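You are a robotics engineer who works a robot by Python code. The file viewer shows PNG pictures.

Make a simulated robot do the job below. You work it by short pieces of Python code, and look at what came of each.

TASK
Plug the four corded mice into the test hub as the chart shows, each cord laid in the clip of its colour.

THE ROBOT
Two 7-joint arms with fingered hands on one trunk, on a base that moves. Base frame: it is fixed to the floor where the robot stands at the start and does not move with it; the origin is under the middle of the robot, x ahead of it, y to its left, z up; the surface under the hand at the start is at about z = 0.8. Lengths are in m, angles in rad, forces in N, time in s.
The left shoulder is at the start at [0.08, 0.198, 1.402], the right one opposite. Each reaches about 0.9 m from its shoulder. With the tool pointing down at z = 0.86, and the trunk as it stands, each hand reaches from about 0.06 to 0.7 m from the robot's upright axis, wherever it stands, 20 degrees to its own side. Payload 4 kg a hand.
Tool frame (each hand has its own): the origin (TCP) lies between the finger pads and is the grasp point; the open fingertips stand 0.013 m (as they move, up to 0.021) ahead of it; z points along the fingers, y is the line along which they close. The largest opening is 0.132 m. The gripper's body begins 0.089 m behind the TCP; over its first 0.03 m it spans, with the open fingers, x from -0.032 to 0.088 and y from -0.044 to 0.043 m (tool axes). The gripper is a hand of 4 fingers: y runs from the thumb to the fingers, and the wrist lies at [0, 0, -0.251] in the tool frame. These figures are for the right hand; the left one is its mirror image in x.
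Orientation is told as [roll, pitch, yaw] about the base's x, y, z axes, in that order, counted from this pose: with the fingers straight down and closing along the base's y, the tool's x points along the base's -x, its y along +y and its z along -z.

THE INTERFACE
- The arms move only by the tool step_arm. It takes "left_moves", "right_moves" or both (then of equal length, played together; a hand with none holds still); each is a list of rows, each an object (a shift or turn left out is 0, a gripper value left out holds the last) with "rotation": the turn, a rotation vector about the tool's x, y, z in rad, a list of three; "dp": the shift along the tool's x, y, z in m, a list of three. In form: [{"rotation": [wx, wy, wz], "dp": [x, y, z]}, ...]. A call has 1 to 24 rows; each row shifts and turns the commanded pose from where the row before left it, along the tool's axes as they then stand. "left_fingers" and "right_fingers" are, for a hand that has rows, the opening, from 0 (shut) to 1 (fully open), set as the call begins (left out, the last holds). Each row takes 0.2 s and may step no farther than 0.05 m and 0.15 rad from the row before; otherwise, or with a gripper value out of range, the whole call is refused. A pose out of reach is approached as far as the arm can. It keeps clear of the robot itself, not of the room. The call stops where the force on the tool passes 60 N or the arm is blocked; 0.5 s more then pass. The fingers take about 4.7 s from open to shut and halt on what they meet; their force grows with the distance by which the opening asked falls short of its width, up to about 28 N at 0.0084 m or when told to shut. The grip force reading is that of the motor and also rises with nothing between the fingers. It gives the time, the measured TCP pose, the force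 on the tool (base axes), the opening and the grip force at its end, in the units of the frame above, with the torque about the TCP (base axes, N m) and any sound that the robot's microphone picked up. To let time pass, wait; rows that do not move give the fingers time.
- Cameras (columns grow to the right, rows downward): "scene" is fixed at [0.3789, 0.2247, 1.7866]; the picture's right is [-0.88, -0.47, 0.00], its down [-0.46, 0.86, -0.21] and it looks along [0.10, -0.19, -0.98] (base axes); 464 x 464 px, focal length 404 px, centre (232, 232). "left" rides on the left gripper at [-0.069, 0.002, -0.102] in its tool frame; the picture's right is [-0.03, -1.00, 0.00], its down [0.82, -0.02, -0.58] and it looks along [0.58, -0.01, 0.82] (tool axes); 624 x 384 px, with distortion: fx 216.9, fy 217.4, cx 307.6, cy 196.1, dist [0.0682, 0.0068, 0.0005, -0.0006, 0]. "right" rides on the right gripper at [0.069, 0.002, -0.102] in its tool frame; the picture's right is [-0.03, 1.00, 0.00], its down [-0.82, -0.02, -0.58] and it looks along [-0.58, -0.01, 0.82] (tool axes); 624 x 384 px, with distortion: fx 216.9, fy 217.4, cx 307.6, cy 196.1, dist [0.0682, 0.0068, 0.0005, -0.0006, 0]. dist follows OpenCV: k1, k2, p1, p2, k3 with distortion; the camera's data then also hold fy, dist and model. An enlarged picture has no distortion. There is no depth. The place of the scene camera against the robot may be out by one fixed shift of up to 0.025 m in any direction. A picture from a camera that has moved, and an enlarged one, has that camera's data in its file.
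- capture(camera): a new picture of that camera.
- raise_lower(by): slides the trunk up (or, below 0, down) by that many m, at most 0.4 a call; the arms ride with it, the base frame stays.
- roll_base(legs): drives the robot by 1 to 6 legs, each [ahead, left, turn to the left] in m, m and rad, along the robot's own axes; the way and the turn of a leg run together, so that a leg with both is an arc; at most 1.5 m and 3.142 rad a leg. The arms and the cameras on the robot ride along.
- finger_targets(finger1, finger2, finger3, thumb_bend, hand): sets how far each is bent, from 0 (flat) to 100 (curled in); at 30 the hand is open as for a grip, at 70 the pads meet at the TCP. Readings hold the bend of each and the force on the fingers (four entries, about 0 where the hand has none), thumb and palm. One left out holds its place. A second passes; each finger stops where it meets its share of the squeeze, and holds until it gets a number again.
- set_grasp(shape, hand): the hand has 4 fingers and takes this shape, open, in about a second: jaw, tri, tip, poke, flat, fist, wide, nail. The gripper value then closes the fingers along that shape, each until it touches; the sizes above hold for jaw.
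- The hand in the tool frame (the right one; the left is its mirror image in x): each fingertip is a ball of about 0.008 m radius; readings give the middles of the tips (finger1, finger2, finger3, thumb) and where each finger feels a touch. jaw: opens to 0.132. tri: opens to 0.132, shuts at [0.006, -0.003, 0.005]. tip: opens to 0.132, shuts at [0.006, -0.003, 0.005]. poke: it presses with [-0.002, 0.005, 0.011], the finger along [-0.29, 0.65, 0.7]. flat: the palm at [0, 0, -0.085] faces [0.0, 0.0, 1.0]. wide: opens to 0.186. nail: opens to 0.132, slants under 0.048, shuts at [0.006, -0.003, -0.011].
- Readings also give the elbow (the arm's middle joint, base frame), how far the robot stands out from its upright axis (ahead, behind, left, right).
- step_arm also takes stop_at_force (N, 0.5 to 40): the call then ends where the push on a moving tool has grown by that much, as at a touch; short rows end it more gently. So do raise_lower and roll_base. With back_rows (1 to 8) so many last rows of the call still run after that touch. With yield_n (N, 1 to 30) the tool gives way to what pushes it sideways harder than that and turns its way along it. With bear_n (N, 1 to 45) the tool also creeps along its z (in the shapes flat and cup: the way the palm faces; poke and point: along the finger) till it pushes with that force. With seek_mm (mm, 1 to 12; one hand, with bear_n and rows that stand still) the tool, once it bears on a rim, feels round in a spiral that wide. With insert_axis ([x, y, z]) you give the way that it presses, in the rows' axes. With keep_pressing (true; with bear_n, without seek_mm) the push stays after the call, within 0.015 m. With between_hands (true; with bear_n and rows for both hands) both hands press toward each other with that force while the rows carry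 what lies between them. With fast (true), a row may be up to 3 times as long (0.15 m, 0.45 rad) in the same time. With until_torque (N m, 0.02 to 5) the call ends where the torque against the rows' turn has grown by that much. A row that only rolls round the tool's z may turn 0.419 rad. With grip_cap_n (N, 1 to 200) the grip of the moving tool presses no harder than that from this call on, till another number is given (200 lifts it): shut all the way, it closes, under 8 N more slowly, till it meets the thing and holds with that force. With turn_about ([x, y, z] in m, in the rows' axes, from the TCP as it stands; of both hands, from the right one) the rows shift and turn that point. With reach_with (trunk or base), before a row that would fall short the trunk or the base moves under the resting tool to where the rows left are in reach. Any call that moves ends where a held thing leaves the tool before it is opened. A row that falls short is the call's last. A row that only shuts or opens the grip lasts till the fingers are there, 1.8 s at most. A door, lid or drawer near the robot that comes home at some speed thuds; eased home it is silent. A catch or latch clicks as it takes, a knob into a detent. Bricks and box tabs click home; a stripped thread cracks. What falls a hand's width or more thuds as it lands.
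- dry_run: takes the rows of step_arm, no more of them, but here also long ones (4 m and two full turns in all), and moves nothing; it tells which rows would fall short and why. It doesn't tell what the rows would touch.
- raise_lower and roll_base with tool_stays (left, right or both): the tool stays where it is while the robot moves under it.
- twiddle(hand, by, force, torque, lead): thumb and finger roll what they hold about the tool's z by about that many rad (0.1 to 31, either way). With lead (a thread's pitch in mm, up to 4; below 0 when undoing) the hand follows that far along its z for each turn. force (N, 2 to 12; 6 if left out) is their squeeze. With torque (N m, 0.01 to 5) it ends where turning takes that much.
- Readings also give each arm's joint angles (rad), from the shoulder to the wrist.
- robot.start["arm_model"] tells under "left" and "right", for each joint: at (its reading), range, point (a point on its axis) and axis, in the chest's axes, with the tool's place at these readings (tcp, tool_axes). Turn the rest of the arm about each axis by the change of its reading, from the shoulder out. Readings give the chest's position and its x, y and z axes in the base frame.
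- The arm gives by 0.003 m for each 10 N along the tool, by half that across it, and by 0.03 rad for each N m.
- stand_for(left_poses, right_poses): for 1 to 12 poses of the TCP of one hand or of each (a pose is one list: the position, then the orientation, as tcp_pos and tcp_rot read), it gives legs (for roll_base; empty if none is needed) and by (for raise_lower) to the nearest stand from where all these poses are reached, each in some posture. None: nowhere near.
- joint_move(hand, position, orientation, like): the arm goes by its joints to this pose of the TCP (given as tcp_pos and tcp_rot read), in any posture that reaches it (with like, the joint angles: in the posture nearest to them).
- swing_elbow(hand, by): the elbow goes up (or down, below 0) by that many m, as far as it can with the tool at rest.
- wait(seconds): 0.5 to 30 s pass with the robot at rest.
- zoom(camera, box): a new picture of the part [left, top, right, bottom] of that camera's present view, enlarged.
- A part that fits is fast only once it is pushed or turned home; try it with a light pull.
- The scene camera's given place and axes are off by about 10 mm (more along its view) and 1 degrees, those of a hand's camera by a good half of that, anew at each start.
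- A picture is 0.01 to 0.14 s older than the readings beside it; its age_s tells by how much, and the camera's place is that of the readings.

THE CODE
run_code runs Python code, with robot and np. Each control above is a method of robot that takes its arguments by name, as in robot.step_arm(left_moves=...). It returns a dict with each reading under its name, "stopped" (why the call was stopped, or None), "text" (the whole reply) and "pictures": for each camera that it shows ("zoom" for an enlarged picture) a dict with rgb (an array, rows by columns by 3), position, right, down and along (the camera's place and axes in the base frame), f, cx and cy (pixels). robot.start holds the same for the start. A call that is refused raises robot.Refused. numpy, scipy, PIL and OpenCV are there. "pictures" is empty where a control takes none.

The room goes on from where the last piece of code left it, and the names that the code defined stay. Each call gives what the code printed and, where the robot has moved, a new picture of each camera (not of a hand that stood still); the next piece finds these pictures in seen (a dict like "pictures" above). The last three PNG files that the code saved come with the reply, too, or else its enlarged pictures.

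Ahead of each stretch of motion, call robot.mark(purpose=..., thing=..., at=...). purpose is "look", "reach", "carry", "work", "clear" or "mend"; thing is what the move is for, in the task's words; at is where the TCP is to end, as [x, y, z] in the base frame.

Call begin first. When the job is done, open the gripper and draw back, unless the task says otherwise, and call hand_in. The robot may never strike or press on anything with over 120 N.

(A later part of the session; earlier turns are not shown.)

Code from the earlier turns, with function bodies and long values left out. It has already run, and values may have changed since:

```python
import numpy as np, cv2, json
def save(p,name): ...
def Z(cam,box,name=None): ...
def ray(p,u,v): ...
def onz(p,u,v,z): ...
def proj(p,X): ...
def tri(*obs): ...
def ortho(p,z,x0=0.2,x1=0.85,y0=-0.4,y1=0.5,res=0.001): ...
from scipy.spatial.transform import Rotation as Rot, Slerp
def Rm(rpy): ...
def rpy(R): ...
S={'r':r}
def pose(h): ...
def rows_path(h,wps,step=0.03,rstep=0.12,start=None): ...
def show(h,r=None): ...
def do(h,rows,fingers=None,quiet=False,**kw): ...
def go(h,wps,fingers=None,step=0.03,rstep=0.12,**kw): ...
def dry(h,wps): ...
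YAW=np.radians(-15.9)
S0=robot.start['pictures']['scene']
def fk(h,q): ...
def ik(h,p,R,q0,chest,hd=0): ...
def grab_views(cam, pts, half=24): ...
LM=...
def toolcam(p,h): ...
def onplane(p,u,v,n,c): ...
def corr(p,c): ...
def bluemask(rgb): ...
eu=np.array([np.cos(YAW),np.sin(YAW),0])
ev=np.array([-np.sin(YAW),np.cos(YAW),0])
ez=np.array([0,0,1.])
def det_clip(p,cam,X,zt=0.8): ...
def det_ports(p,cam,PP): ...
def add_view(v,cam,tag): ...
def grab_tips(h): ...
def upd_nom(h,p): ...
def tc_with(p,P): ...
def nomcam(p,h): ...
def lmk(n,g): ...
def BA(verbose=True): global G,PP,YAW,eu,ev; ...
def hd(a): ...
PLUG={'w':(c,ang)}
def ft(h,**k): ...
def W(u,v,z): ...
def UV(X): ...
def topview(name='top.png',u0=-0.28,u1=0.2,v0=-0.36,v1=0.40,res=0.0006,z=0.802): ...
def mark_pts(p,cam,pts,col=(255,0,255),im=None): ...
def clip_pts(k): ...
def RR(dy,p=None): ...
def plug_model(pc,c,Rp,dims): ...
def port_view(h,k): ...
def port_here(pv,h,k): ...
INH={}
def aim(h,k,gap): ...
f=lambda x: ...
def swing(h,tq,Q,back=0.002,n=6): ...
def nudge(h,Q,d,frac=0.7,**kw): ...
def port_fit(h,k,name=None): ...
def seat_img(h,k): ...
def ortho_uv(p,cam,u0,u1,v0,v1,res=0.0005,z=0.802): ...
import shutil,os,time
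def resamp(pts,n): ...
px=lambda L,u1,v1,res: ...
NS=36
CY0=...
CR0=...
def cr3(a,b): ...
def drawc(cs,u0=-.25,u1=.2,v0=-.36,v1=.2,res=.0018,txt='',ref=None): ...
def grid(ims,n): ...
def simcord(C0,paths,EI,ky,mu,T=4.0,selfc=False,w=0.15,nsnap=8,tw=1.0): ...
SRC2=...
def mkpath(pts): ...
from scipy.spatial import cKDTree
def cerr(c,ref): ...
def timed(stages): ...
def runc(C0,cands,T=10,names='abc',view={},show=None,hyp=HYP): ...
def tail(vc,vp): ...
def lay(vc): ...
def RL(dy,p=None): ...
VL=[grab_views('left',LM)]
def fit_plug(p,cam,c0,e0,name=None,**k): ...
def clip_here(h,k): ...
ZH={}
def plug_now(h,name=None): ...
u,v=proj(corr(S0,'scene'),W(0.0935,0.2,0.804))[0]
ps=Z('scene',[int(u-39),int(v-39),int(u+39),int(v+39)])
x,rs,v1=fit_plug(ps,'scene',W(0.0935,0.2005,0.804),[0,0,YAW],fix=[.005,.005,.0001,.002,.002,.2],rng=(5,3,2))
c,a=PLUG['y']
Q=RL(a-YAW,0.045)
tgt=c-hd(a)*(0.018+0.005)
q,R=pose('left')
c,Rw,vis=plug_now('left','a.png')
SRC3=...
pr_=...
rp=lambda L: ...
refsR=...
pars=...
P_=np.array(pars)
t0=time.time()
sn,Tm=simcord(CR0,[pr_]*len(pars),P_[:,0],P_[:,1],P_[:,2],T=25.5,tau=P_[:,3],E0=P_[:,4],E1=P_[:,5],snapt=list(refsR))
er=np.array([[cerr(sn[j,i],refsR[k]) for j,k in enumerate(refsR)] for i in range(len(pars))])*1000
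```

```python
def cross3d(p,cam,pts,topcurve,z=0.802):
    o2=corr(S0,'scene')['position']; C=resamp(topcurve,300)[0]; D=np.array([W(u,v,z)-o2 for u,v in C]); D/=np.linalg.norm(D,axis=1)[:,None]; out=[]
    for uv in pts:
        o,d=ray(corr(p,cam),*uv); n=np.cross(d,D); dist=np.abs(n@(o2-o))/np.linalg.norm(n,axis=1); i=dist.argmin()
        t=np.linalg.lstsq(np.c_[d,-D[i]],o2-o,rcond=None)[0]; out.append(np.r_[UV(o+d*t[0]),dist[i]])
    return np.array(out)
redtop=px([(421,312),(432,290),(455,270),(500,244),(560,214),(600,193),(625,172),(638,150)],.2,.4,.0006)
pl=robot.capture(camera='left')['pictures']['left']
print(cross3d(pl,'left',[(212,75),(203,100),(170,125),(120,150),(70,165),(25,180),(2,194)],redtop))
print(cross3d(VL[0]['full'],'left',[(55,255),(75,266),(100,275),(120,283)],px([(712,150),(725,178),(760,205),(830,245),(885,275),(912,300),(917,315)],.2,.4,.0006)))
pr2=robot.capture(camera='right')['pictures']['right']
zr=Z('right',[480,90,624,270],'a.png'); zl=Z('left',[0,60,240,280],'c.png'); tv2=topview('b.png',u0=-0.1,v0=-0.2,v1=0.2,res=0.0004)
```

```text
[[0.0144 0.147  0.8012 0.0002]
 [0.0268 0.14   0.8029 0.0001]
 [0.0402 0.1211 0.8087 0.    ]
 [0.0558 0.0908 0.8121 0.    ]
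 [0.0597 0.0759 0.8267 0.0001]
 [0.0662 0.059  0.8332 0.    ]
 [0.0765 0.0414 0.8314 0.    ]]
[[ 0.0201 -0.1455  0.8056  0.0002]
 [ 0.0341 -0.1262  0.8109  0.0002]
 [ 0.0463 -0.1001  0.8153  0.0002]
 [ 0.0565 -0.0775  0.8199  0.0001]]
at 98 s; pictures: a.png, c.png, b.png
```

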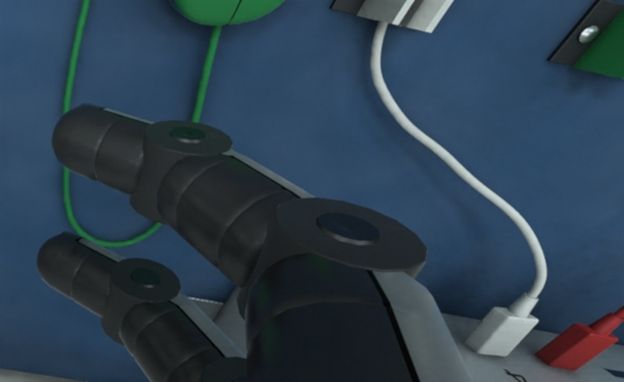

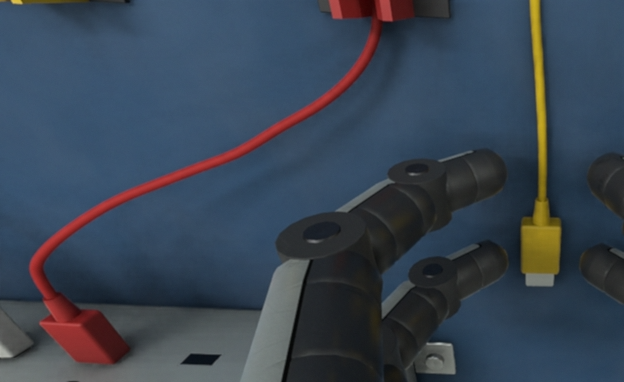

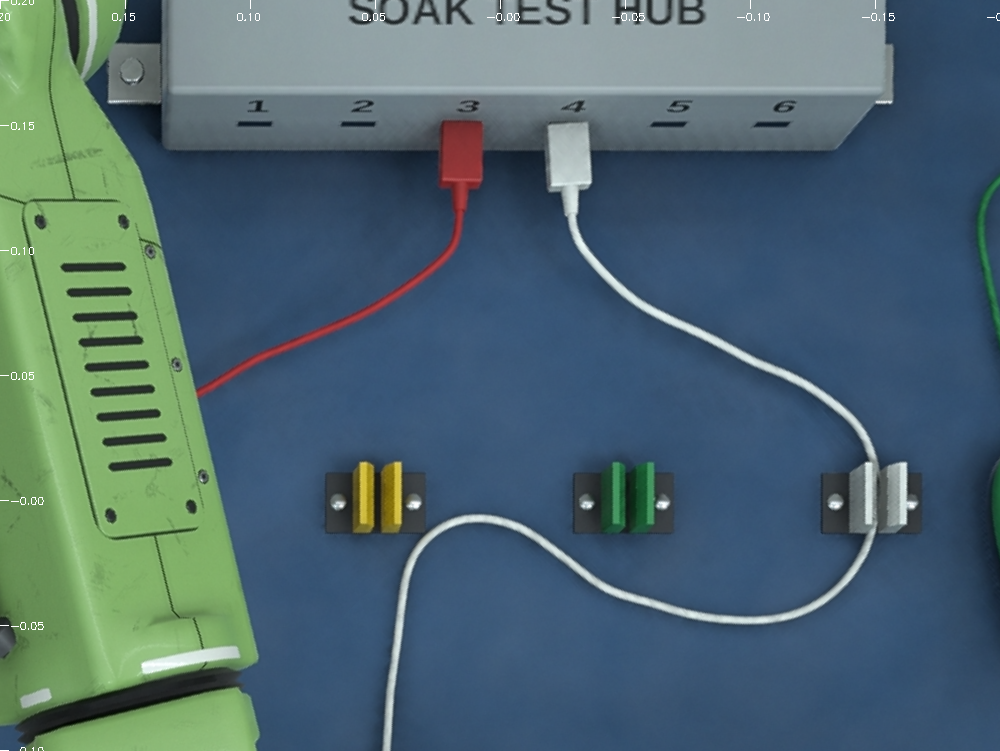

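```python
SRC4=SRC3.replace("for j in(1,2,3,4)]","for j in(1,2,3,4,5)]").replace("n*.008","0.08/dt").replace("c_,s_=np.cos(tr[it,:,3]),np.sin(tr[it,:,3]); R[:,-1]=eye; R[:,-1,0,0]=c_;R[:,-1,1,1]=c_;R[:,-1,0,1]=-s_;R[:,-1,1,0]=s_","R[:,-1]=RT[it]").replace("snaps=[];","RT=Rot.from_euler('ZY',tr[...,3:5].reshape(-1,2)).as_matrix().reshape(n,B,3,3); snaps=[];")
exec(SRC4)
HYP=[(1.2e-4,.5,.4,2.5,0,0),(2.6e-4,1.5,1,2,0,2e-5),(3e-4,5,1,.01,4e-5,0),(1.2e-4,0,.4,1,0,1e-5)]
def timed(stages,durs):
    out=[(0,*stages[0][0])]; t=0
    for st,du in zip(stages,durs):
        P=np.array([out[-1][1:]]+list(st),float); d=np.cumsum(np.linalg.norm(np.diff(P,axis=0)*[1,1,1,.05,.05],axis=1)+.01)
        out+=[(t+(du-.3)*s/d[-1],*p) for s,p in zip(d,P[1:])]; t+=du; out.append((t,*P[-1]))
    return mkpath(out)
def inclip(c,vc):
    d=np.stack([np.interp(np.linspace(0,NS,700),np.arange(NS+1),c[:,k]) for k in range(3)],1); m=(np.abs(d[:,0])<.012)&(np.abs(d[:,1]-vc)<.004)
    return 'in %.0f-%.0f'%(d[m,2].min()*1e3,d[m,2].max()*1e3) if m.sum()>20 else 'out'
def runc(C0,cands,durs,vc,names='abc',view={},hyp=None):
    hyp=hyp or HYP; ns=len(durs); paths=[timed(c,durs) for c in cands for h in hyp]; P_=np.array([h for c in cands for h in hyp])
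    sn,Tm=simcord(C0,paths,P_[:,0],P_[:,1],P_[:,2],T=sum(durs),tau=P_[:,3],E0=P_[:,4],E1=P_[:,5],snapt=list(np.cumsum(durs)),selfc=True)
    for ci in range(len(cands)):
        print(ci,[[inclip(sn[k,ci*len(hyp)+j],vc) for k in(-3,-2,-1)] for j in range(len(hyp))])
        if ci<len(names) and names[ci]!='-': save(grid([drawc([sn[k,ci*len(hyp)+j]],txt='c%d h%d s%d T%.2f %s'%(ci,j,k,Tm[ci*len(hyp)+j,0],inclip(sn[k,ci*len(hyp)+j],vc)),**view) for j in range(len(hyp)) for k in range(ns)],ns),names[ci]+'.png')
    return sn,Tm
def tail2(vc,s,y=0):
    return [[(-.022,vc,.022,0,0),(-.022,vc,.022,0,0),(-.022,vc,.028,0,0),(.017,vc,.026,y,.04),(.017,vc,.0105,y,.04)],
    [(.024,vc,.016,0,-.35),(.034,vc+s*.002,.021,s*.1,-.55),(.052,vc+s*.012,.031,s*.3,-.55),(.075,vc+s*.035,.042,s*.45,-.5)],[(.09,vc+s*.05,.032,0,0),(.09,vc+s*.05,.032,0,0),(.105,vc+s*.05,.032,0,0)]]
y0=(*CY0[-1],.004,0,0)
Y1=[[y0,(*CY0[-1],.04,0,0),(.06,.18,.1,0,0),(.02,.09,.1,0,0)],[(-.025,.045,.06,0,0),(-.022,.05,.03,0,0)]]+tail2(.05,1,.15)
Y2=[[y0,(*CY0[-1],.04,0,0),(.08,.17,.1,0,0),(.08,.02,.1,-.5,0)],[(0,.0,.07,-.6,0),(-.05,.03,.04,-.3,0),(-.022,.05,.03,0,0)]]+tail2(.05,1,.15)
Y3=[[y0,(*CY0[-1],.04,0,0),(.03,.18,.07,-.2,0),(-.04,.10,.07,-.6,0)],[(-.07,.04,.05,-.5,0),(-.05,.04,.035,-.1,0),(-.022,.05,.03,0,0)]]+tail2(.05,1,.15)
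t0=time.time(); sn,Tm=runc(CY0,[Y1,Y2,Y3],[3.5,2.5,8,3.5,6],.05,view=dict(u0=-.2,v1=.36,v0=-.1)); print(time.time()-t0)
```

```text
0 [['in 8-11', 'in 5-10', 'in 10-14'], ['in 9-11', 'in 7-14', 'out'], ['in 10-11', 'out', 'out'], ['in 8-11', 'in 11-17', 'in 12-18']]
1 [['in 9-11', 'in 5-10', 'out'], ['in 10-11', 'in 6-12', 'out'], ['in 11-12', 'out', 'out'], ['in 9-11', 'in 11-17', 'out']]
2 [['in 9-11', 'in 4-9', 'in 9-13'], ['in 10-11', 'in 7-14', 'out'], ['in 10-11', 'out', 'out'], ['in 9-11', 'in 7-13', 'in 8-12']]
21.08871030807495
at 98 s; pictures: a.png, b.png, c.png
```

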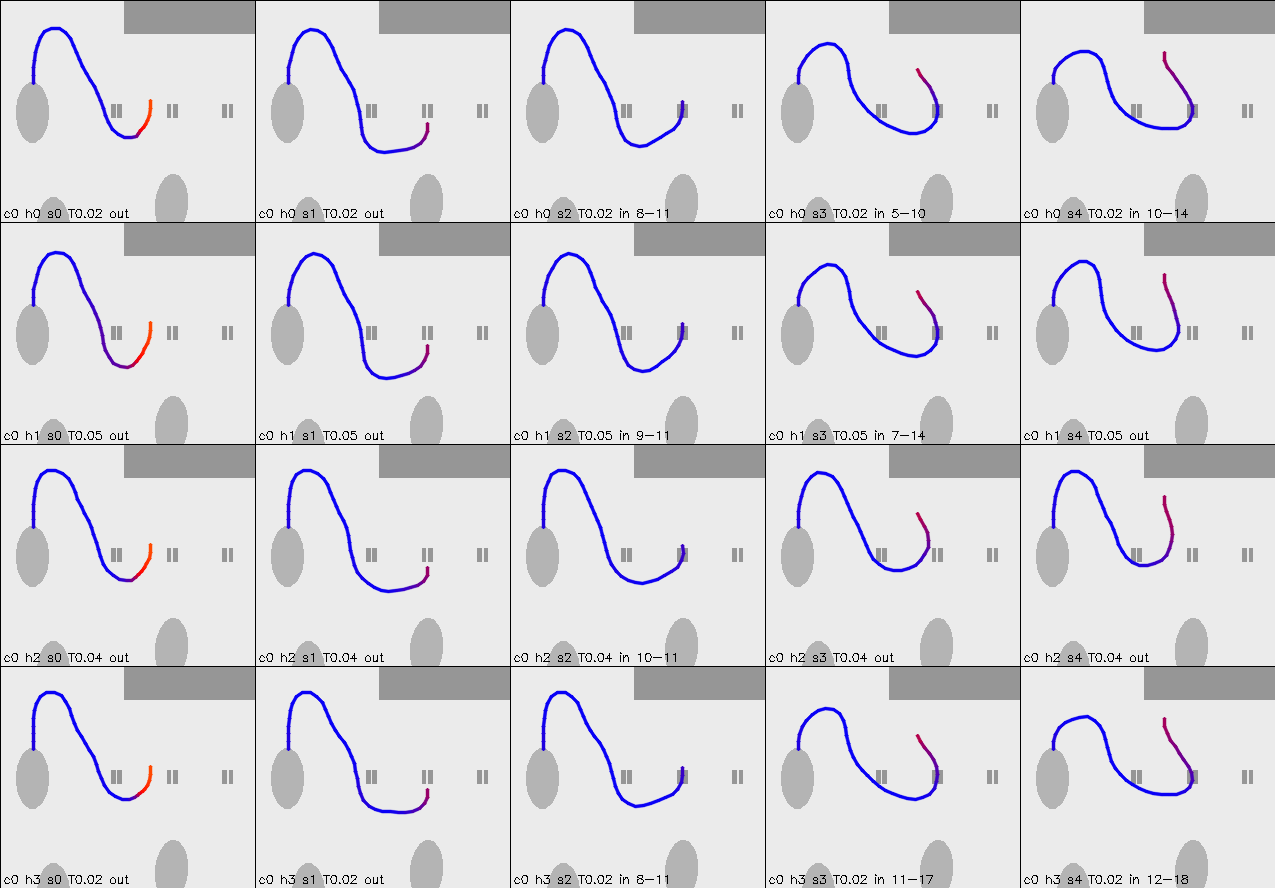

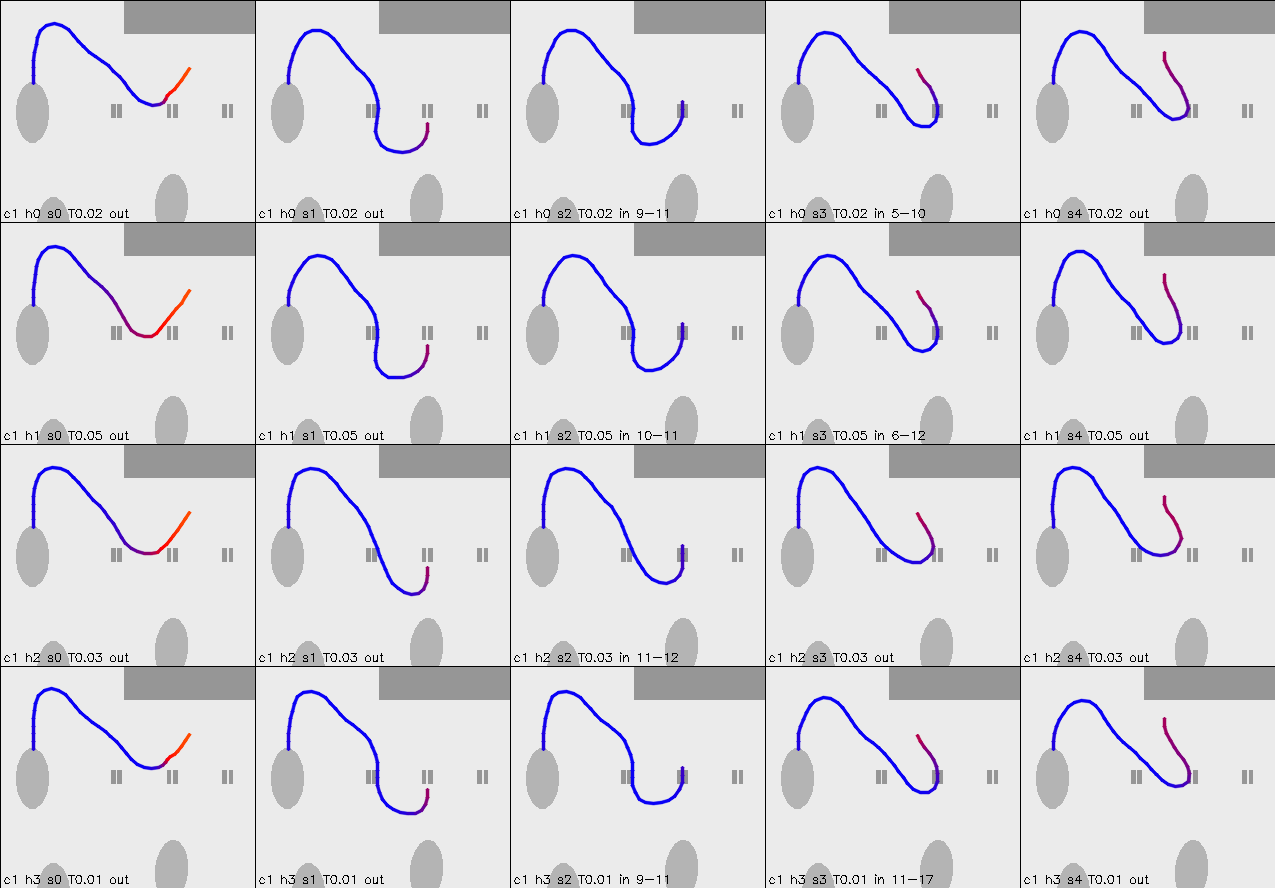

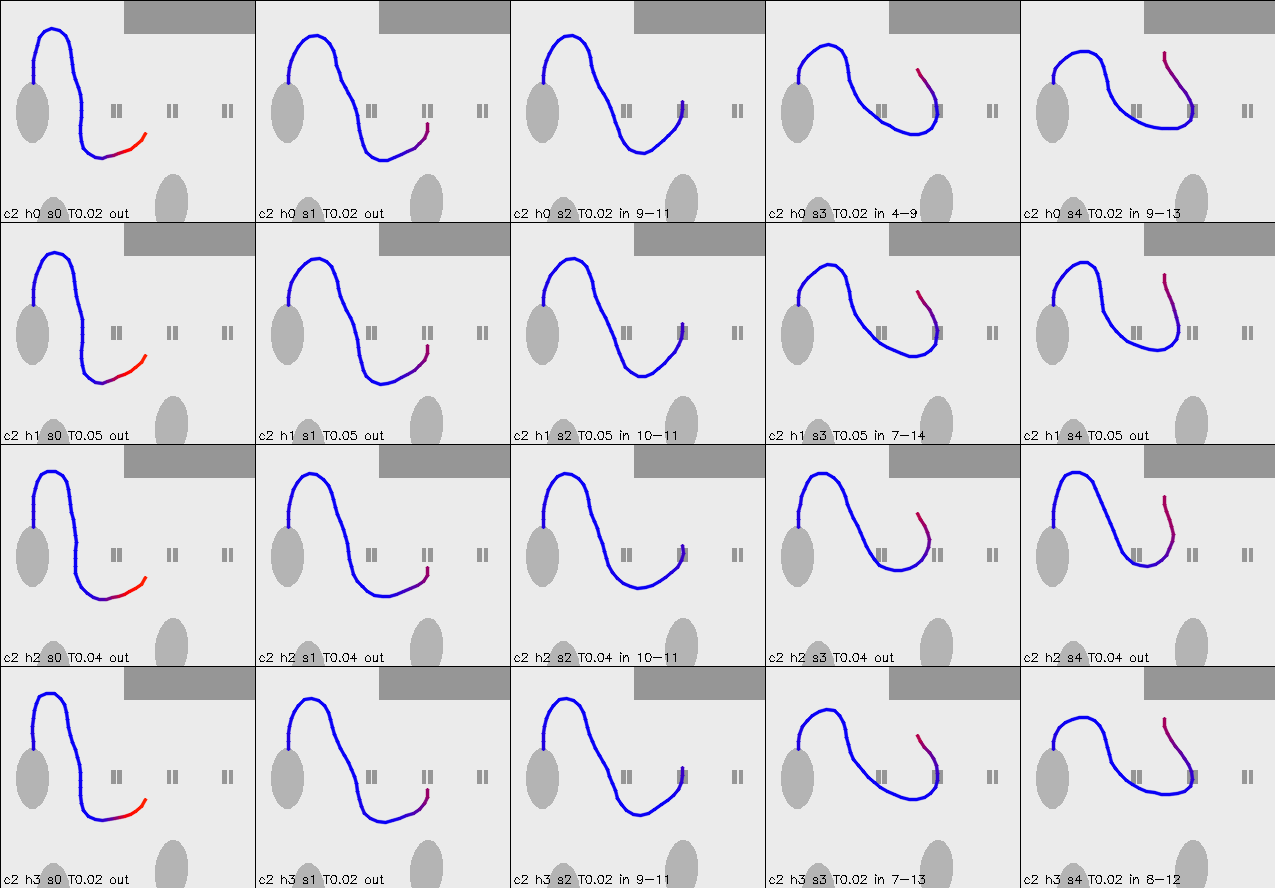

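```python
RED3=resamp([(.012,.148,.004),(.027,.14,.005),(.041,.121,.009),(.055,.091,.016),(.062,.072,.021),(.068,.057,.025),(.077,.04,.029),(.09,.025,.031),(.105,.02,.032)],80)[0]
def hand_clear(path,C,n=200,roll=0):
    P=np.array(path,float); s=np.linspace(0,len(P)-1,n); P=np.stack([np.interp(s,np.arange(len(P)),P[:,k]) for k in range(P.shape[1])],1); out=[]
    for p in P:
        Rr=Rot.from_euler('ZYX',[p[3],p[4],p[5] if len(p)>5 else 0]).as_matrix(); sp=[]
        for sy in(1,-1):
            for x,y in((.0185,.0135),(-.0175,.021)):
                sp+=[(x,sy*y,.001,.008),(x+.004,sy*(y-.0013),-.0073,.001),(x-.004,sy*(y-.0013),-.0073,.001),(x,sy*(y+.008),.009,.008),(x,sy*(y+.016),.0175,.01)]
            sp+=[(.03,sy*.004,0,.004),(.041,sy*.004,0,.0022)]
        sp=np.array(sp); X=sp[:,:3]@Rr.T+p[:3]; out.append(((cKDTree(C).query(X)[0]-sp[:,3]).min()-.00175,(X[:,2]-sp[:,3]).min()))
    out=np.array(out); return [(np.round(out[(s>=i)&(s<=i+1)].min(0)*1000,1)).tolist() for i in range(len(path)-1)]
HY2=[(1.2e-4,.5,.4,2.5,0,0),(2.6e-4,1.5,1,2,0,2e-5),(3e-4,5,1,.01,4e-5,0),(1.2e-4,0,.4,1,0,1e-5),(1.5e-4,3,.6,1,0,0),(1.5e-4,0,.6,2,0,2e-5),(.8e-4,2,.3,2,0,0),(1.2e-4,5,.4,.01,1.6e-5,0)]
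P_=np.array(HY2); sn,Tm=simcord(CR0,[np.c_[pr_,np.zeros(len(pr_))]]*len(HY2),P_[:,0],P_[:,1],P_[:,2],T=25.5,tau=P_[:,3],E0=P_[:,4],E1=P_[:,5],snapt=list(refsR)+[25.5],muc=.5)
for i in range(len(HY2)): print(HY2[i],np.round([cerr(sn[j,i],refsR[k])*1000 for j,k in enumerate(refsR)],1),[inclip(sn[j,i],.15) for j in range(1,5)],(sn[-1,i,-13::2,2]*1000).round())
TA=[(.017,.05,.0105,.15,.04),(.026,.05,.016,.1,-.35),(.036,.054,.02,.35,-.55),(.05,.066,.027,.5,-.55),(.068,.088,.035,.45,-.4),(.088,.102,.032,.15,-.25),(.092,.102,.018,0,0),(.092,.1,.032,0,0)]
print(hand_clear(TA,RED3))
TB=[(.017,.05,.0105,.15,.04),(.027,.05,.016,.1,-.35),(.036,.05,.023,.1,-.7),(.05,.052,.03,.15,-.75),(.07,.075,.041,.3,-.7),(.09,.1,.034,.15,-.5),(.093,.102,.018,0,0),(.092,.1,.032,0,0)]
print(hand_clear(TB,RED3))
TC=[(.017,.05,.0105,.15,.04),(.028,.05,.016,.1,-.35),(.036,.058,.02,.6,-.5),(.04,.08,.02,.9,-.5),(.055,.105,.026,.8,-.4),(.08,.12,.028,.4,-.2),(.092,.108,.02,0,0),(.092,.1,.032,0,0)]
print(hand_clear(TC,RED3))
```

```text
(0.00012, 0.5, 0.4, 2.5, 0, 0) [2.  3.3 3.9 4.4] ['in 3-5', 'in 2-2', 'in 3-5', 'in 2-2'] [ 2.  4.  8. 14. 21. 29. 32.]
(0.00026, 1.5, 1, 2, 0, 2e-05) [4.4 4.  4.1 4.6] ['in 5-7', 'in 2-4', 'in 3-5', 'in 2-2'] [ 2.  6. 14. 20. 25. 30. 32.]
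(0.0003, 5, 1, 0.01, 4e-05, 0) [3.2 3.3 4.9 5.3] ['in 5-7', 'in 2-3', 'in 5-7', 'in 3-4'] [ 5. 10. 15. 20. 25. 30. 32.]
(0.00012, 0, 0.4, 1, 0, 1e-05) [4.2 4.9 4.4 4.7] ['in 2-5', 'in 2-2', 'in 2-2', 'in 2-2'] [ 2.  2.  4. 10. 18. 28. 32.]
(0.00015, 3, 0.6, 1, 0, 0) [2.8 4.4 4.1 6.3] ['in 3-5', 'in 2-2', 'in 3-4', 'in 2-2'] [ 2.  5.  9. 15. 21. 29. 32.]
(0.00015, 0, 0.6, 2, 0, 2e-05) [1.3 3.8 4.7 4.4] ['in 4-6', 'in 2-3', 'in 2-3', 'in 2-2'] [ 2.  4.  9. 16. 22. 29. 32.]
(8e-05, 2, 0.3, 2, 0, 0) [2.6 3.8 4.2 5.5] ['in 2-5', 'in 2-2', 'in 2-2', 'in 2-2'] [ 2.  3.  6. 11. 19. 28. 32.]
(0.00012, 5, 0.4, 0.01, 1.6e-05, 0) [5.7 4.6 4.5 5.9] ['in 3-5', 'in 2-2', 'in 2-2', 'in 2-2'] [ 2.  4.  8. 14. 21. 29. 32.]
[[0.4, 0.8], [2.6, 0.8], [-0.3, 1.6], [-3.2, 8.8], [-3.8, 18.6], [2.9, 9.9], [3.0, 9.9]]
[[-0.3, 0.8], [2.3, 0.8], [7.1, 2.6], [-1.8, 9.3], [-5.2, 16.3], [3.3, 9.8], [3.5, 9.9]]
[[-1.0, 0.8], [1.5, 0.8], [-1.3, 2.3], [-8.0, 2.5], [-8.5, 10.0], [6.7, 11.8], [6.7, 11.9]]
at 98 s; pictures: none, as the robot has not moved
```

```python
SRC5=SRC4.replace("muc=0.3):","muc=0.5,state=None):").replace("    ts=np.linspace(0,1,n);","    if state is not None: x,R,tp,tp0=[a.copy() for a in state]\n    ts=np.linspace(0,1,n);").replace("    return np.array(snaps),Tm","    S['state']=(x,R,tp,tp0)\n    return np.array(snaps),Tm")
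exec(SRC5)
HYP=[HY2[0],HY2[1],HY2[4],HY2[5]]
def hclip(c,vc):
    d=np.stack([np.interp(np.linspace(0,NS,700),np.arange(NS+1),c[:,k]) for k in range(3)],1); m=(np.abs(d[:,0])<.012)&(np.abs(d[:,1]-vc)<.004)
    return d[m,2].max()*1e3 if m.sum()>20 else 30
def run_tails(C0,st,tails,vc,hyp=None,durs=(6,4)):
    hyp=hyp or HYP; P_=np.array([h for c in tails for h in hyp]); paths=[timed([t,[t[-1],(.105,t[-1][1],.032,0,0)]],durs) for t in tails for h in hyp]
    state=[np.concatenate([a]*len(tails)) for a in st]; ts=list(np.linspace(1,sum(durs),10))
    sn,Tm=simcord(C0,paths,P_[:,0],P_[:,1],P_[:,2],T=sum(durs),tau=P_[:,3],E0=P_[:,4],E1=P_[:,5],snapt=ts,state=state,selfc=True)
    return np.array([[hclip(sn[k,i],vc) for k in range(len(sn))] for i in range(len(paths))]).reshape(len(tails),len(hyp),-1),sn
Y3=[[y0,(*CY0[-1],.04,0,0),(.03,.18,.07,-.2,0),(-.04,.10,.07,-.6,0)],[(-.07,.04,.05,-.5,0),(-.05,.04,.035,-.1,0),(-.022,.05,.03,0,0)],tail2(.05,1,-.05)[0]]
sn,Tm=runc(CY0,[Y3],[3.5,2.5,8],.05,names='-'); stY=S['state']
st0=(.017,.05,.0105,-.05,.04)
TT=[[st0,(.02,.05,.017,0,-.4),(.033,.052,.021,.2,-.6),(.05,.064,.03,.45,-.55),(.068,.088,.038,.45,-.4),(.088,.102,.033,.15,-.25),(.092,.102,.018,0,0),(.092,.1,.032,0,0)],
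[st0,(.02,.05,.017,0,-.4),(.033,.05,.023,.1,-.7),(.05,.052,.031,.15,-.75),(.068,.078,.045,.3,-.7),(.09,.1,.036,.15,-.5),(.093,.102,.018,0,0),(.092,.1,.032,0,0)],
[st0,(.02,.05,.017,0,-.4),(.033,.05,.023,.1,-.7),(.05,.052,.031,.15,-.75),(.068,.078,.045,.3,-.7),(.09,.1,.036,.15,-.5),(.093,.102,.03,0,-.2),(.092,.1,.032,0,0)],
[st0,(.02,.05,.017,0,-.4),(.033,.052,.021,.2,-.6),(.05,.064,.03,.45,-.55),(.068,.088,.038,.45,-.4),(.088,.102,.033,.15,-.25),(.092,.101,.03,0,-.1),(.092,.1,.032,0,0)],
[st0,(.028,.04,.0115,-.5,0),(.038,.02,.0115,-.8,0),(.045,.03,.024,-.4,-.7),(.05,.055,.031,.15,-.75),(.068,.078,.045,.3,-.7),(.09,.1,.036,.15,-.5),(.093,.102,.018,0,0),(.092,.1,.032,0,0)],
[st0,(.02,.05,.017,0,-.4),(.033,.052,.021,.2,-.6),(.05,.064,.03,.45,-.55),(.068,.088,.038,.45,-.4),(.088,.115,.03,.3,-.25),(.092,.125,.013,0.1,0),(.092,.1,.032,0,0)]]
H,sn=run_tails(CY0,stY,TT,.05)
for t,h in zip(TT,H): print(hand_clear(t,RED3)); print(h.round())
```

```text
0 [['out', 'out', 'in 9-11'], ['out', 'out', 'in 10-11'], ['out', 'out', 'in 10-11'], ['out', 'out', 'in 10-11']]
[[6.0, 0.9], [9.2, 0.9], [2.3, 1.9], [-1.6, 11.8], [-2.2, 19.6], [3.0, 9.9], [3.0, 9.9]]
[[13.  9. 12. 10.  6. 10.  8.  9. 10. 12.]
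 [13.  9. 14. 30. 30. 30. 30. 30. 30. 30.]
 [13. 10. 15. 18. 18. 18. 18. 17. 19. 30.]
 [13.  9. 13. 12.  8. 19. 19. 18. 18. 18.]]
[[6.0, 0.9], [9.4, 0.9], [7.8, 2.6], [1.9, 10.4], [-2.2, 18.3], [3.4, 9.8], [3.5, 9.9]]
[[13.  8. 11.  7.  7.  9.  8. 10. 10. 12.]
 [13.  9. 13.  8.  8. 30. 30. 30. 30. 30.]
 [13. 10. 15. 11. 10. 11.  9. 12. 14. 17.]
 [13.  9. 12.  8.  8. 19. 19. 18. 19. 18.]]
[[6.0, 0.9], [9.4, 0.9], [7.8, 2.6], [1.9, 10.4], [-2.2, 18.3], [6.5, 17.6], [7.7, 17.7]]
[[13.  8. 10.  8.  5.  9.  8. 10. 10. 12.]
 [13.  9. 12. 10. 10. 30. 30. 30. 30. 30.]
 [13.  8. 14. 16. 12. 11.  9. 12. 17. 16.]
 [13.  8. 11. 10. 10. 11. 10. 11. 12. 13.]]
[[6.0, 0.9], [9.2, 0.9], [2.3, 1.9], [-1.6, 11.8], [-2.2, 19.6], [6.6, 19.6], [7.2, 19.7]]
[[13.  9. 11. 12.  9.  9.  8. 10. 10. 12.]
 [13.  9. 13. 30. 30. 30. 30. 30. 30. 30.]
 [13.  9. 14. 18. 19. 18. 18. 17. 19. 30.]
 [13.  9. 12. 13. 10. 19. 19. 18. 19. 18.]]
[[-1.4, 1.3], [-3.0, 3.2], [-2.0, 2.5], [4.9, 3.7], [1.8, 10.3], [-2.1, 18.3], [3.4, 9.7], [3.7, 10.2]]
[[10.  6.  7.  9.  6.  9.  9. 11. 11. 10.]
 [11.  6.  8. 11.  8. 30. 30. 30. 30. 30.]
 [11.  6.  8. 13. 10. 12. 11. 14. 17. 20.]
 [11.  6.  7. 10.  8. 11. 10. 12. 12. 13.]]
[[6.0, 0.9], [9.2, 0.9], [2.3, 1.9], [-1.6, 11.8], [-2.2, 16.6], [11.4, 4.9], [8.9, 5.0]]
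[[13.  9. 12.  7.  3.  7.  7.  6.  8.  6.]
 [13. 10. 18. 30. 30. 30. 30. 30. 30. 30.]
 [13. 11. 17. 30. 30. 30. 30. 30. 30. 30.]
 [13. 10. 13.  9.  5.  8.  8.  8.  9. 10.]]
at 98 s; pictures: none, as the robot has not moved
```

```python
def pick(h,xwant=0.0228):
    q,R=pose(h); c=INH[h][0]; sg=1 if h=='left' else -1
    t1=q+R@(c-np.array([sg*xwant,0,0.0095])); t1[2]=0.8155
    do(h,rows_path(h,[(t1,None,0.004)])+[{}]*2,bear_n=5,quiet=True)
    INH[h]=(np.array([sg*xwant,0,0.0095]),INH[h][1]); plug_now(h); plug_now(h,'a.png')
    ff=S['r'][h+'_finger forces']; print(ff,S['r'][h+'_tcp_pos'])
    if ff[1]+ff[2]>2 and S['r'][h+'_tcp_pos'][2]<0.817 and abs(INH[h][0][1])<0.0025 and abs(abs(INH[h][0][0])-xwant)<0.003:
        ft(h,finger2=74,finger3=74); plug_now(h,'a.png'); tp=np.array(S['r'][h+'_fingertips']); return 0.022<tp[1,1]-tp[2,1]<0.0305
    return False
ok=pick('left'); print(ok)
if ok:
    vy=UV(LM['cy'])[1]
    robot.mark(purpose='carry',thing='yellow mouse plug and cord, to the yellow clip',at=W(0.017,vy,0.816).tolist())
    q,R=pose('left')
    go('left',[(q+ez*0.012,None,0.004),(q+ez*0.036,None,0.012),(W(0.03,0.18,0.88),RL(-0.2,0.045),0.016),(W(-0.04,0.10,0.88),RL(-0.6,0.045),0.016)])
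    plug_now('left','a.png'); topview('b.png',v0=-0.1);
```

```text
plug [0.0921 0.2014 0.8037] rpy [0.0004 0.0057 0.0174] tip [0.1131 0.2018 0.8036] in hand [0.0226 0.001  0.0118] res 0.1
plug [0.092  0.2014 0.804 ] rpy [-0.0022  0.0099  0.0166] tip [0.1129 0.2017 0.8037] in hand [0.0224 0.001  0.0115] res 0.09
[0.0, 5.0, 4.8, 0.1, 0.0, 0.0] [0.6687, 0.1791, 0.8155]
t 100.2 stopped None
  tcp_pos [0.6686, 0.1766, 0.814]
  tcp_rot [0.0, -0.037, 2.875]
  force [-1.0, -1.3, 6.7]
  moment [-0.13, -0.11, -0.03]
  finger_gap 0.0265
  grip_force 7.6
  bend [62.0, 66.0, 69.0, 62.0]
  finger forces [0.1, 10.0, 5.2, 0.0, 0.0, 0.0]
  fingertips [[-0.0178, 0.0209, 0.0048], [0.0187, 0.0164, 0.0041], [0.0186, -0.0116, 0.0037], [-0.0177, -0.0205, 0.0056]]
  joint angles [-0.037, 0.813, 0.309, 0.485, 2.466, 2.012, 0.674]
  ['left_mean force: [-1.69, -1.12, 7.62]', 'left_touch: [-, [0.0206, 0.0122, 0.0089], [0.0186, -0.0063, 0.0045], -]', 'right_mean force: [-0.13, -0.03, 0.01]', 'chest position: [0.002, -0.0011, 1.2465]']
plug [0.0922 0.1984 0.8051] rpy [-0.0122  0.0083  0.0366] tip [0.1132 0.1991 0.8049] in hand [0.0223 0.002  0.0097] res 0.16
True
t 101.8 stopped stopped in row 7 (left hand): the held thing left the tool; the commanded pose is now the measured one
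  tcp_pos [0.6548, 0.1757, 0.8556]
  tcp_rot [-0.003, -0.038, 2.829]
  force [-0.1, -0.4, 0.3]
  moment [0.03, 0.0, -0.01]
  finger_gap 0.0265
  grip_force 0.1
  bend [62.0, 71.0, 72.0, 62.0]
  finger forces [0.0, 0.0, 0.0, 0.1, 0.0, 0.0]
  fingertips [[-0.0178, 0.0209, 0.0048], [0.0178, 0.0069, 0.0025], [0.0183, -0.0061, 0.0017], [-0.0177, -0.0205, 0.0056]]
  joint angles [-0.042, 0.672, 0.545, 0.527, 2.337, 2.224, 0.506]
  ["left joints allow a turn about the tool's z of: [3.665, -2.618]", 'chest position: [0.0022, -0.0007, 1.2465]', 'stopped in row 7 (left hand): the held thing left the tool; the commanded pose is now the measured one']
plug [0.0895 0.191  0.8313] rpy [-0.1639 -0.1407 -0.0642] tip [0.1102 0.1896 0.8343] in hand [0.0334 0.0033 0.0241] res 0.19
at 102 s; pictures: scene, left, a.png, b.png
```

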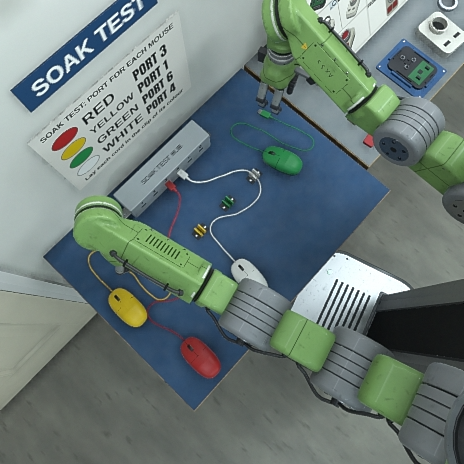

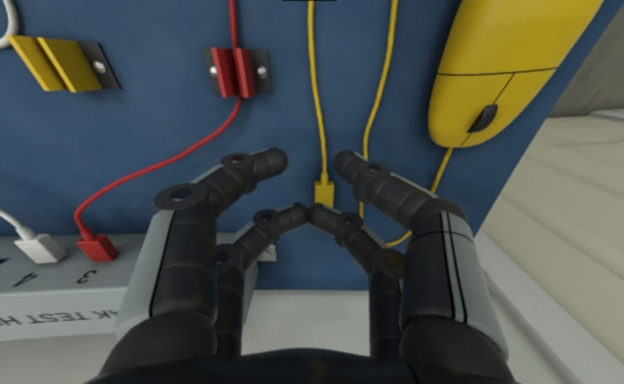

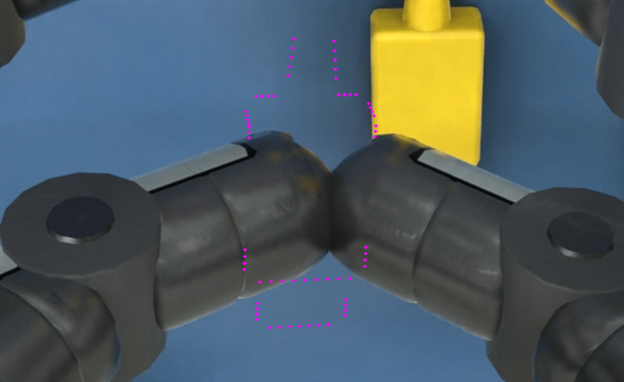

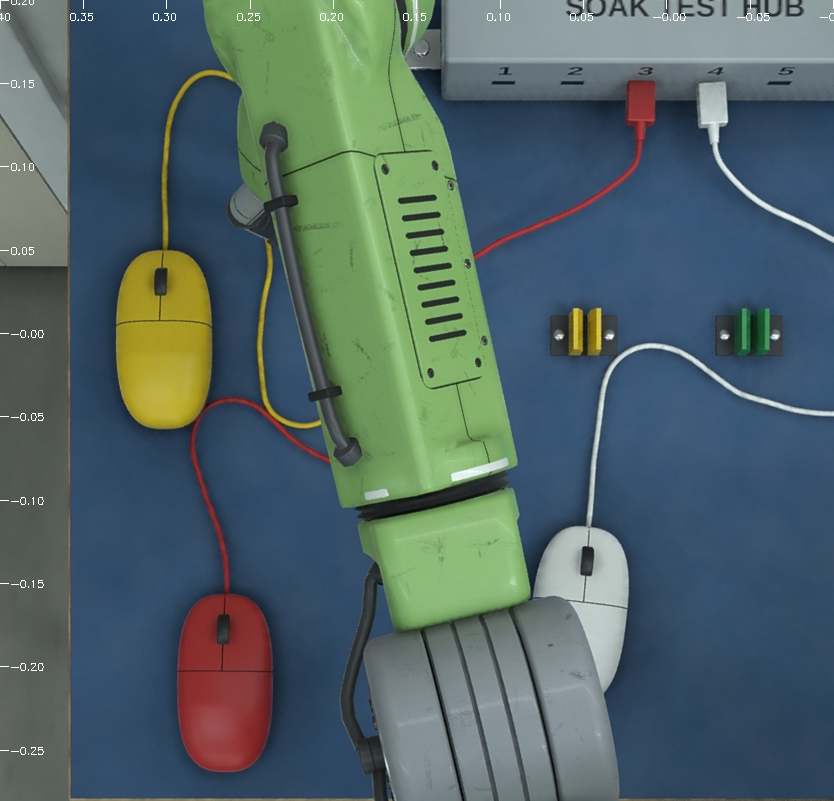

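```python
pf=robot.capture(camera='left')['pictures']['left']; c=onz(corr(pf,'left'),324,195,0.804); print(UV(c))
c=W(0.0925,UV(c)[1],0.804); a=YAW+0.03
Q=RL(a-YAW,0.04); tgt=c-hd(a)*0.023; tgt[2]=0.826
robot.mark(purpose='mend',thing='yellow mouse plug, grip it anew',at=[tgt[0],tgt[1],0.814])
S['r']=robot.finger_targets(hand='left',finger2=64,finger3=64)
go('left',[(tgt+ez*0.008,Q,0.009),(tgt,Q,0.004),(tgt,Q)])
q,R=pose('left'); INH['left']=(R.T@(c-q),R.T@Rot.from_euler('z',a).as_matrix())
plug_now('left'); plug_now('left'); c,Rw,vis=plug_now('left','a.png')
```

```text
[0.0917 0.2081 0.804 ]
t 104.4 stopped None
  tcp_pos [0.6706, 0.1872, 0.8268]
  tcp_rot [-0.002, -0.036, 2.891]
  force [0.6, 0.2, 0.9]
  moment [-0.01, 0.03, -0.03]
  finger_gap 0.0265
  grip_force 0.0
  bend [62.0, 64.0, 64.0, 62.0]
  finger forces [0.0, 0.0, 0.0, 0.0, 0.0, 0.0]
  fingertips [[-0.0178, 0.0209, 0.0048], [0.0172, 0.0184, 0.0058], [0.0177, -0.0173, 0.0044], [-0.0177, -0.0205, 0.0056]]
  joint angles [-0.021, 0.801, 0.346, 0.496, 2.436, 2.063, 0.646]
  ["left joints allow a turn about the tool's z of: [3.665, -2.269]", 'chest position: [0.0035, -0.0008, 1.2473]']
plug [0.091  0.207  0.8051] rpy [0.0035 0.0109 0.0246] tip [0.112  0.2076 0.8049] in hand [0.0232 0.0025 0.0223] res 0.07
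plug [0.0911 0.207  0.8051] rpy [0.0021 0.0109 0.0244] tip [0.112  0.2076 0.8048] in hand [0.0232 0.0025 0.0223] res 0.07
plug [0.091  0.207  0.8051] rpy [0.0033 0.0111 0.0248] tip [0.112  0.2076 0.8048] in hand [0.0232 0.0025 0.0223] res 0.08
at 104 s; pictures: scene, left, a.png
```

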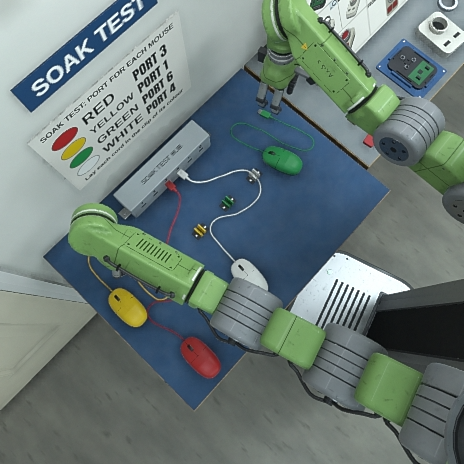

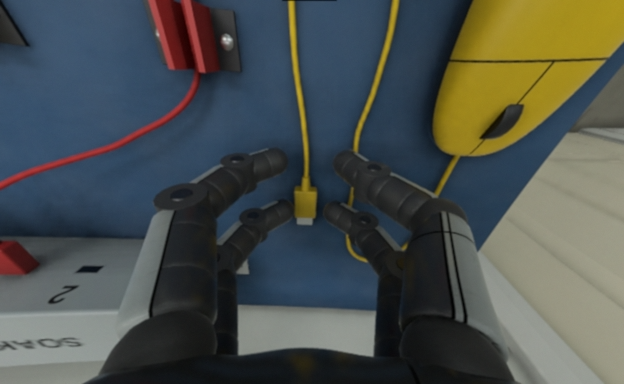

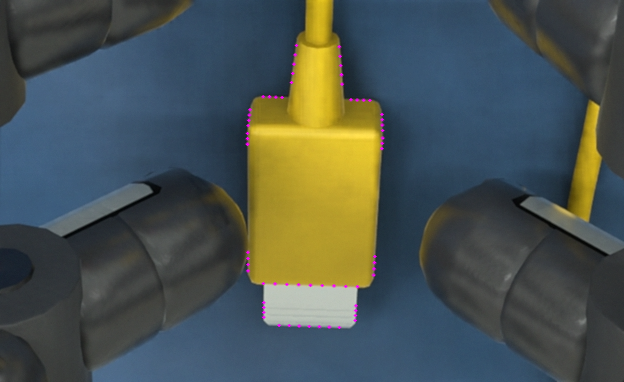

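```python
def setdown(h,xwant=0.0228,bear=4):
    q,R=pose(h); c=INH[h][0]; sg=1 if h=='left' else -1
    t1=q+R@((c-np.array([sg*xwant,0,0.0105]))*[1,1.1,1]); t0=t1.copy(); t0[2]=q[2]-0.003; t1[2]=0.816
    do(h,rows_path(h,[(t0,None,0.004),(t1,None,0.003)])+[{}]*3,bear_n=bear)
    INH[h]=(np.array([sg*xwant,0,0.0105]),INH[h][1]); plug_now(h); plug_now(h,'a.png')
setdown('left')
```

```text
t 106.5 stopped None
  tcp_pos [0.6699, 0.1849, 0.8145]
  tcp_rot [-0.003, -0.031, 2.892]
  force [-1.7, 0.2, 4.6]
  moment [-0.08, -0.07, 0.02]
  finger_gap 0.0265
  grip_force 2.6
  bend [62.0, 65.0, 64.0, 62.0]
  finger forces [0.0, 3.1, 0.8, 0.0, 0.1, 0.0]
  fingertips [[-0.0178, 0.0209, 0.0048], [0.0189, 0.0166, 0.0054], [0.0177, -0.0173, 0.0044], [-0.0177, -0.0205, 0.0056]]
  joint angles [-0.024, 0.812, 0.304, 0.499, 2.464, 2.014, 0.675]
  ['left_mean force: [-1.75, 0.6, 6.24]', 'left_touch: [-, [0.0224, 0.0156, 0.0136], [0.0226, -0.0161, 0.0138], -]', 'right_mean force: [-0.07, 0.13, 0.23]', "left joints allow a turn about the tool's z of: [3.665, -2.269]", 'chest position: [0.0026, -0.0006, 1.2465]']
plug [0.0906 0.2077 0.8055] rpy [-0.0035  0.0096  0.0236] tip [0.1116 0.2082 0.8053] in hand [ 0.022  -0.0007  0.0107] res 0.19
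plug [0.0906 0.2078 0.8055] rpy [-0.0016  0.0087  0.0239] tip [0.1116 0.2083 0.8053] in hand [ 0.022  -0.0007  0.0107] res 0.2
at 107 s; pictures: scene, left, a.png
```

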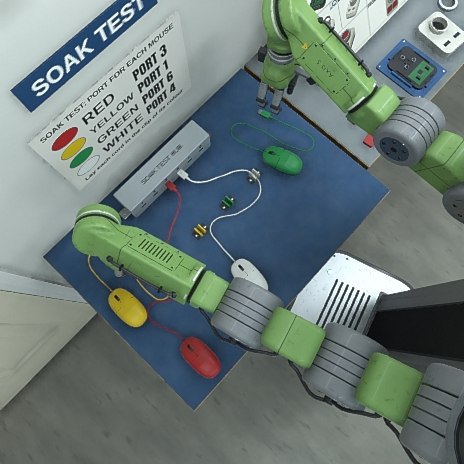

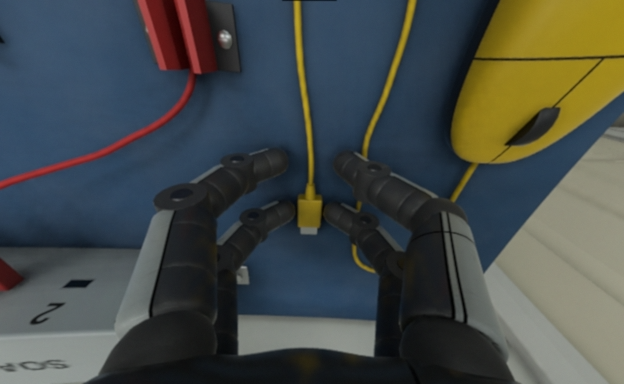

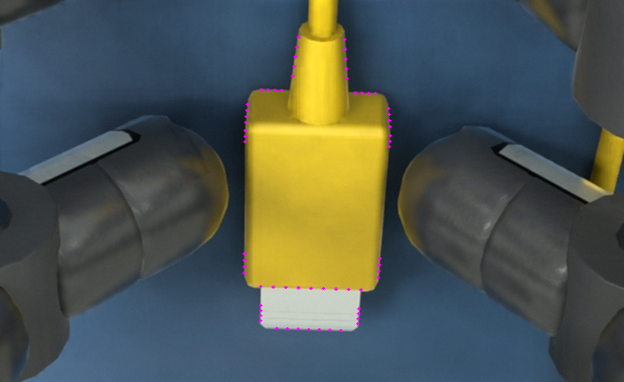

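```python
ft('left',finger2=67.5,finger3=67.5); plug_now('left','a.png')
```

```text
t 107.8 stopped None
  tcp_pos [0.6702, 0.1848, 0.8135]
  tcp_rot [-0.003, -0.031, 2.892]
  force [0.2, -0.3, 2.2]
  moment [-0.02, -0.01, 0.02]
  finger_gap 0.0266
  grip_force 1.4
  bend [62.0, 66.0, 66.0, 62.0]
  finger forces [1.8, 0.3, 0.6, 0.0, 0.4, 0.0]
  fingertips [[-0.0178, 0.0209, 0.0048], [0.0178, 0.016, 0.0038], [0.0179, -0.0145, 0.0035], [-0.0177, -0.0205, 0.0056]]
  joint angles [-0.026, 0.812, 0.302, 0.499, 2.464, 2.012, 0.677]
  ['left_mean force: [-0.42, 0.19, 5.18]', 'left_touch: [[-0.0147, 0.0204, 0.014], [0.0192, 0.0091, 0.005], [0.0203, -0.011, 0.0091], [-0.0144, -0.0232, 0.0145]]', 'right_mean force: [0.1, -0.14, -0.02]', 'chest position: [0.0038, -0.0004, 1.2473]']
plug [0.0904 0.2076 0.8039] rpy [-0.      0.0267  0.0328] tip [0.1114 0.2083 0.8034] in hand [0.0214 0.0002 0.0091] res 0.1
at 108 s; pictures: scene, a.png
```

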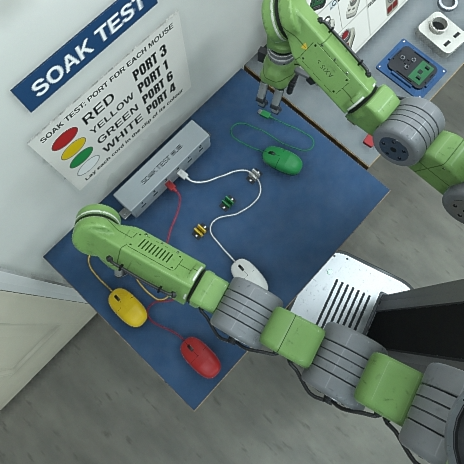

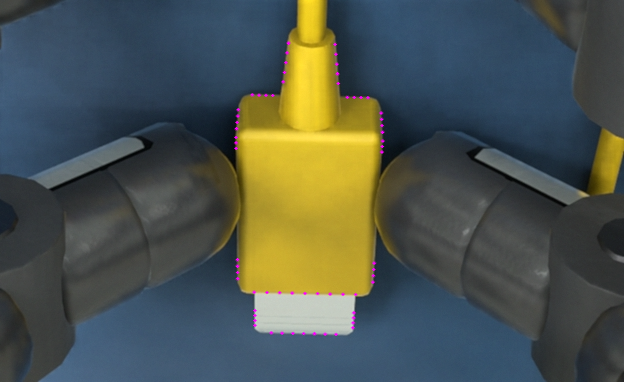

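```python
q,R=pose('left'); ax=R.T@ev
do('left',[{'rotation':(ax*0.017).tolist(),'dp':[0,0,0]}]*2+[{}]*2,bear_n=4)
ft('left',finger2=71,finger3=71); plug_now('left','a.png')
```

```text
t 109.3 stopped stopped in row 4 (left hand): the held thing left the tool; the commanded pose is now the measured one
  tcp_pos [0.6715, 0.1845, 0.8176]
  tcp_rot [-0.005, -0.067, 2.893]
  force [-0.4, 0.3, 7.5]
  moment [0.0, -0.1, 0.01]
  finger_gap 0.0264
  grip_force 8.1
  bend [62.0, 66.0, 66.0, 62.0]
  finger forces [0.0, 7.3, 8.7, 0.1, 0.0, 0.0]
  fingertips [[-0.0178, 0.0209, 0.0048], [0.0182, 0.013, 0.0074], [0.0175, -0.014, 0.0064], [-0.0177, -0.0205, 0.0056]]
  joint angles [-0.03, 0.901, 0.237, 0.433, 2.461, 2.004, 0.686]
  ['left_mean force: [0.35, -0.78, 3.86]', 'left_touch: [-, [0.0194, 0.0092, 0.0108], [0.0203, -0.01, 0.011], -]', 'right_mean force: [0.24, -0.1, 0.09]', "left joints allow a turn about the tool's z of: [3.665, -2.269]", 'chest position: [0.0027, -0.0005, 1.2475]', 'stopped in row 4 (left hand): the held thing left the tool; the commanded pose is now the measured one']
t 110.3 stopped None
  tcp_pos [0.6696, 0.184, 0.8164]
  tcp_rot [-0.003, -0.065, 2.895]
  force [-1.2, 0.9, 6.1]
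  moment [0.04, -0.14, 0.04]
  finger_gap 0.0264
  grip_force 10.5
  bend [62.0, 66.0, 66.0, 62.0]
  finger forces [0.0, 8.7, 10.9, 0.1, 0.0, 0.0]
  fingertips [[-0.0178, 0.0209, 0.0048], [0.0182, 0.013, 0.0074], [0.0176, -0.0126, 0.0071], [-0.0177, -0.0205, 0.0056]]
  joint angles [-0.03, 0.901, 0.237, 0.433, 2.461, 2.002, 0.688]
  ['left_mean force: [-1.11, 1.25, 6.07]', 'left_touch: [-, [0.0181, 0.0092, 0.0096], [0.0203, -0.0093, 0.0108], -]', 'right_mean force: [-0.06, -0.06, 0.05]', 'chest position: [0.0031, -0.0004, 1.2474]']
plug [0.0992 0.2082 0.7962] rpy [0.0428 0.1169 0.0695] tip [0.12   0.2097 0.7938] in hand [ 0.03   -0.      0.0188] res 0.18
at 110 s; pictures: scene, left, a.png
```

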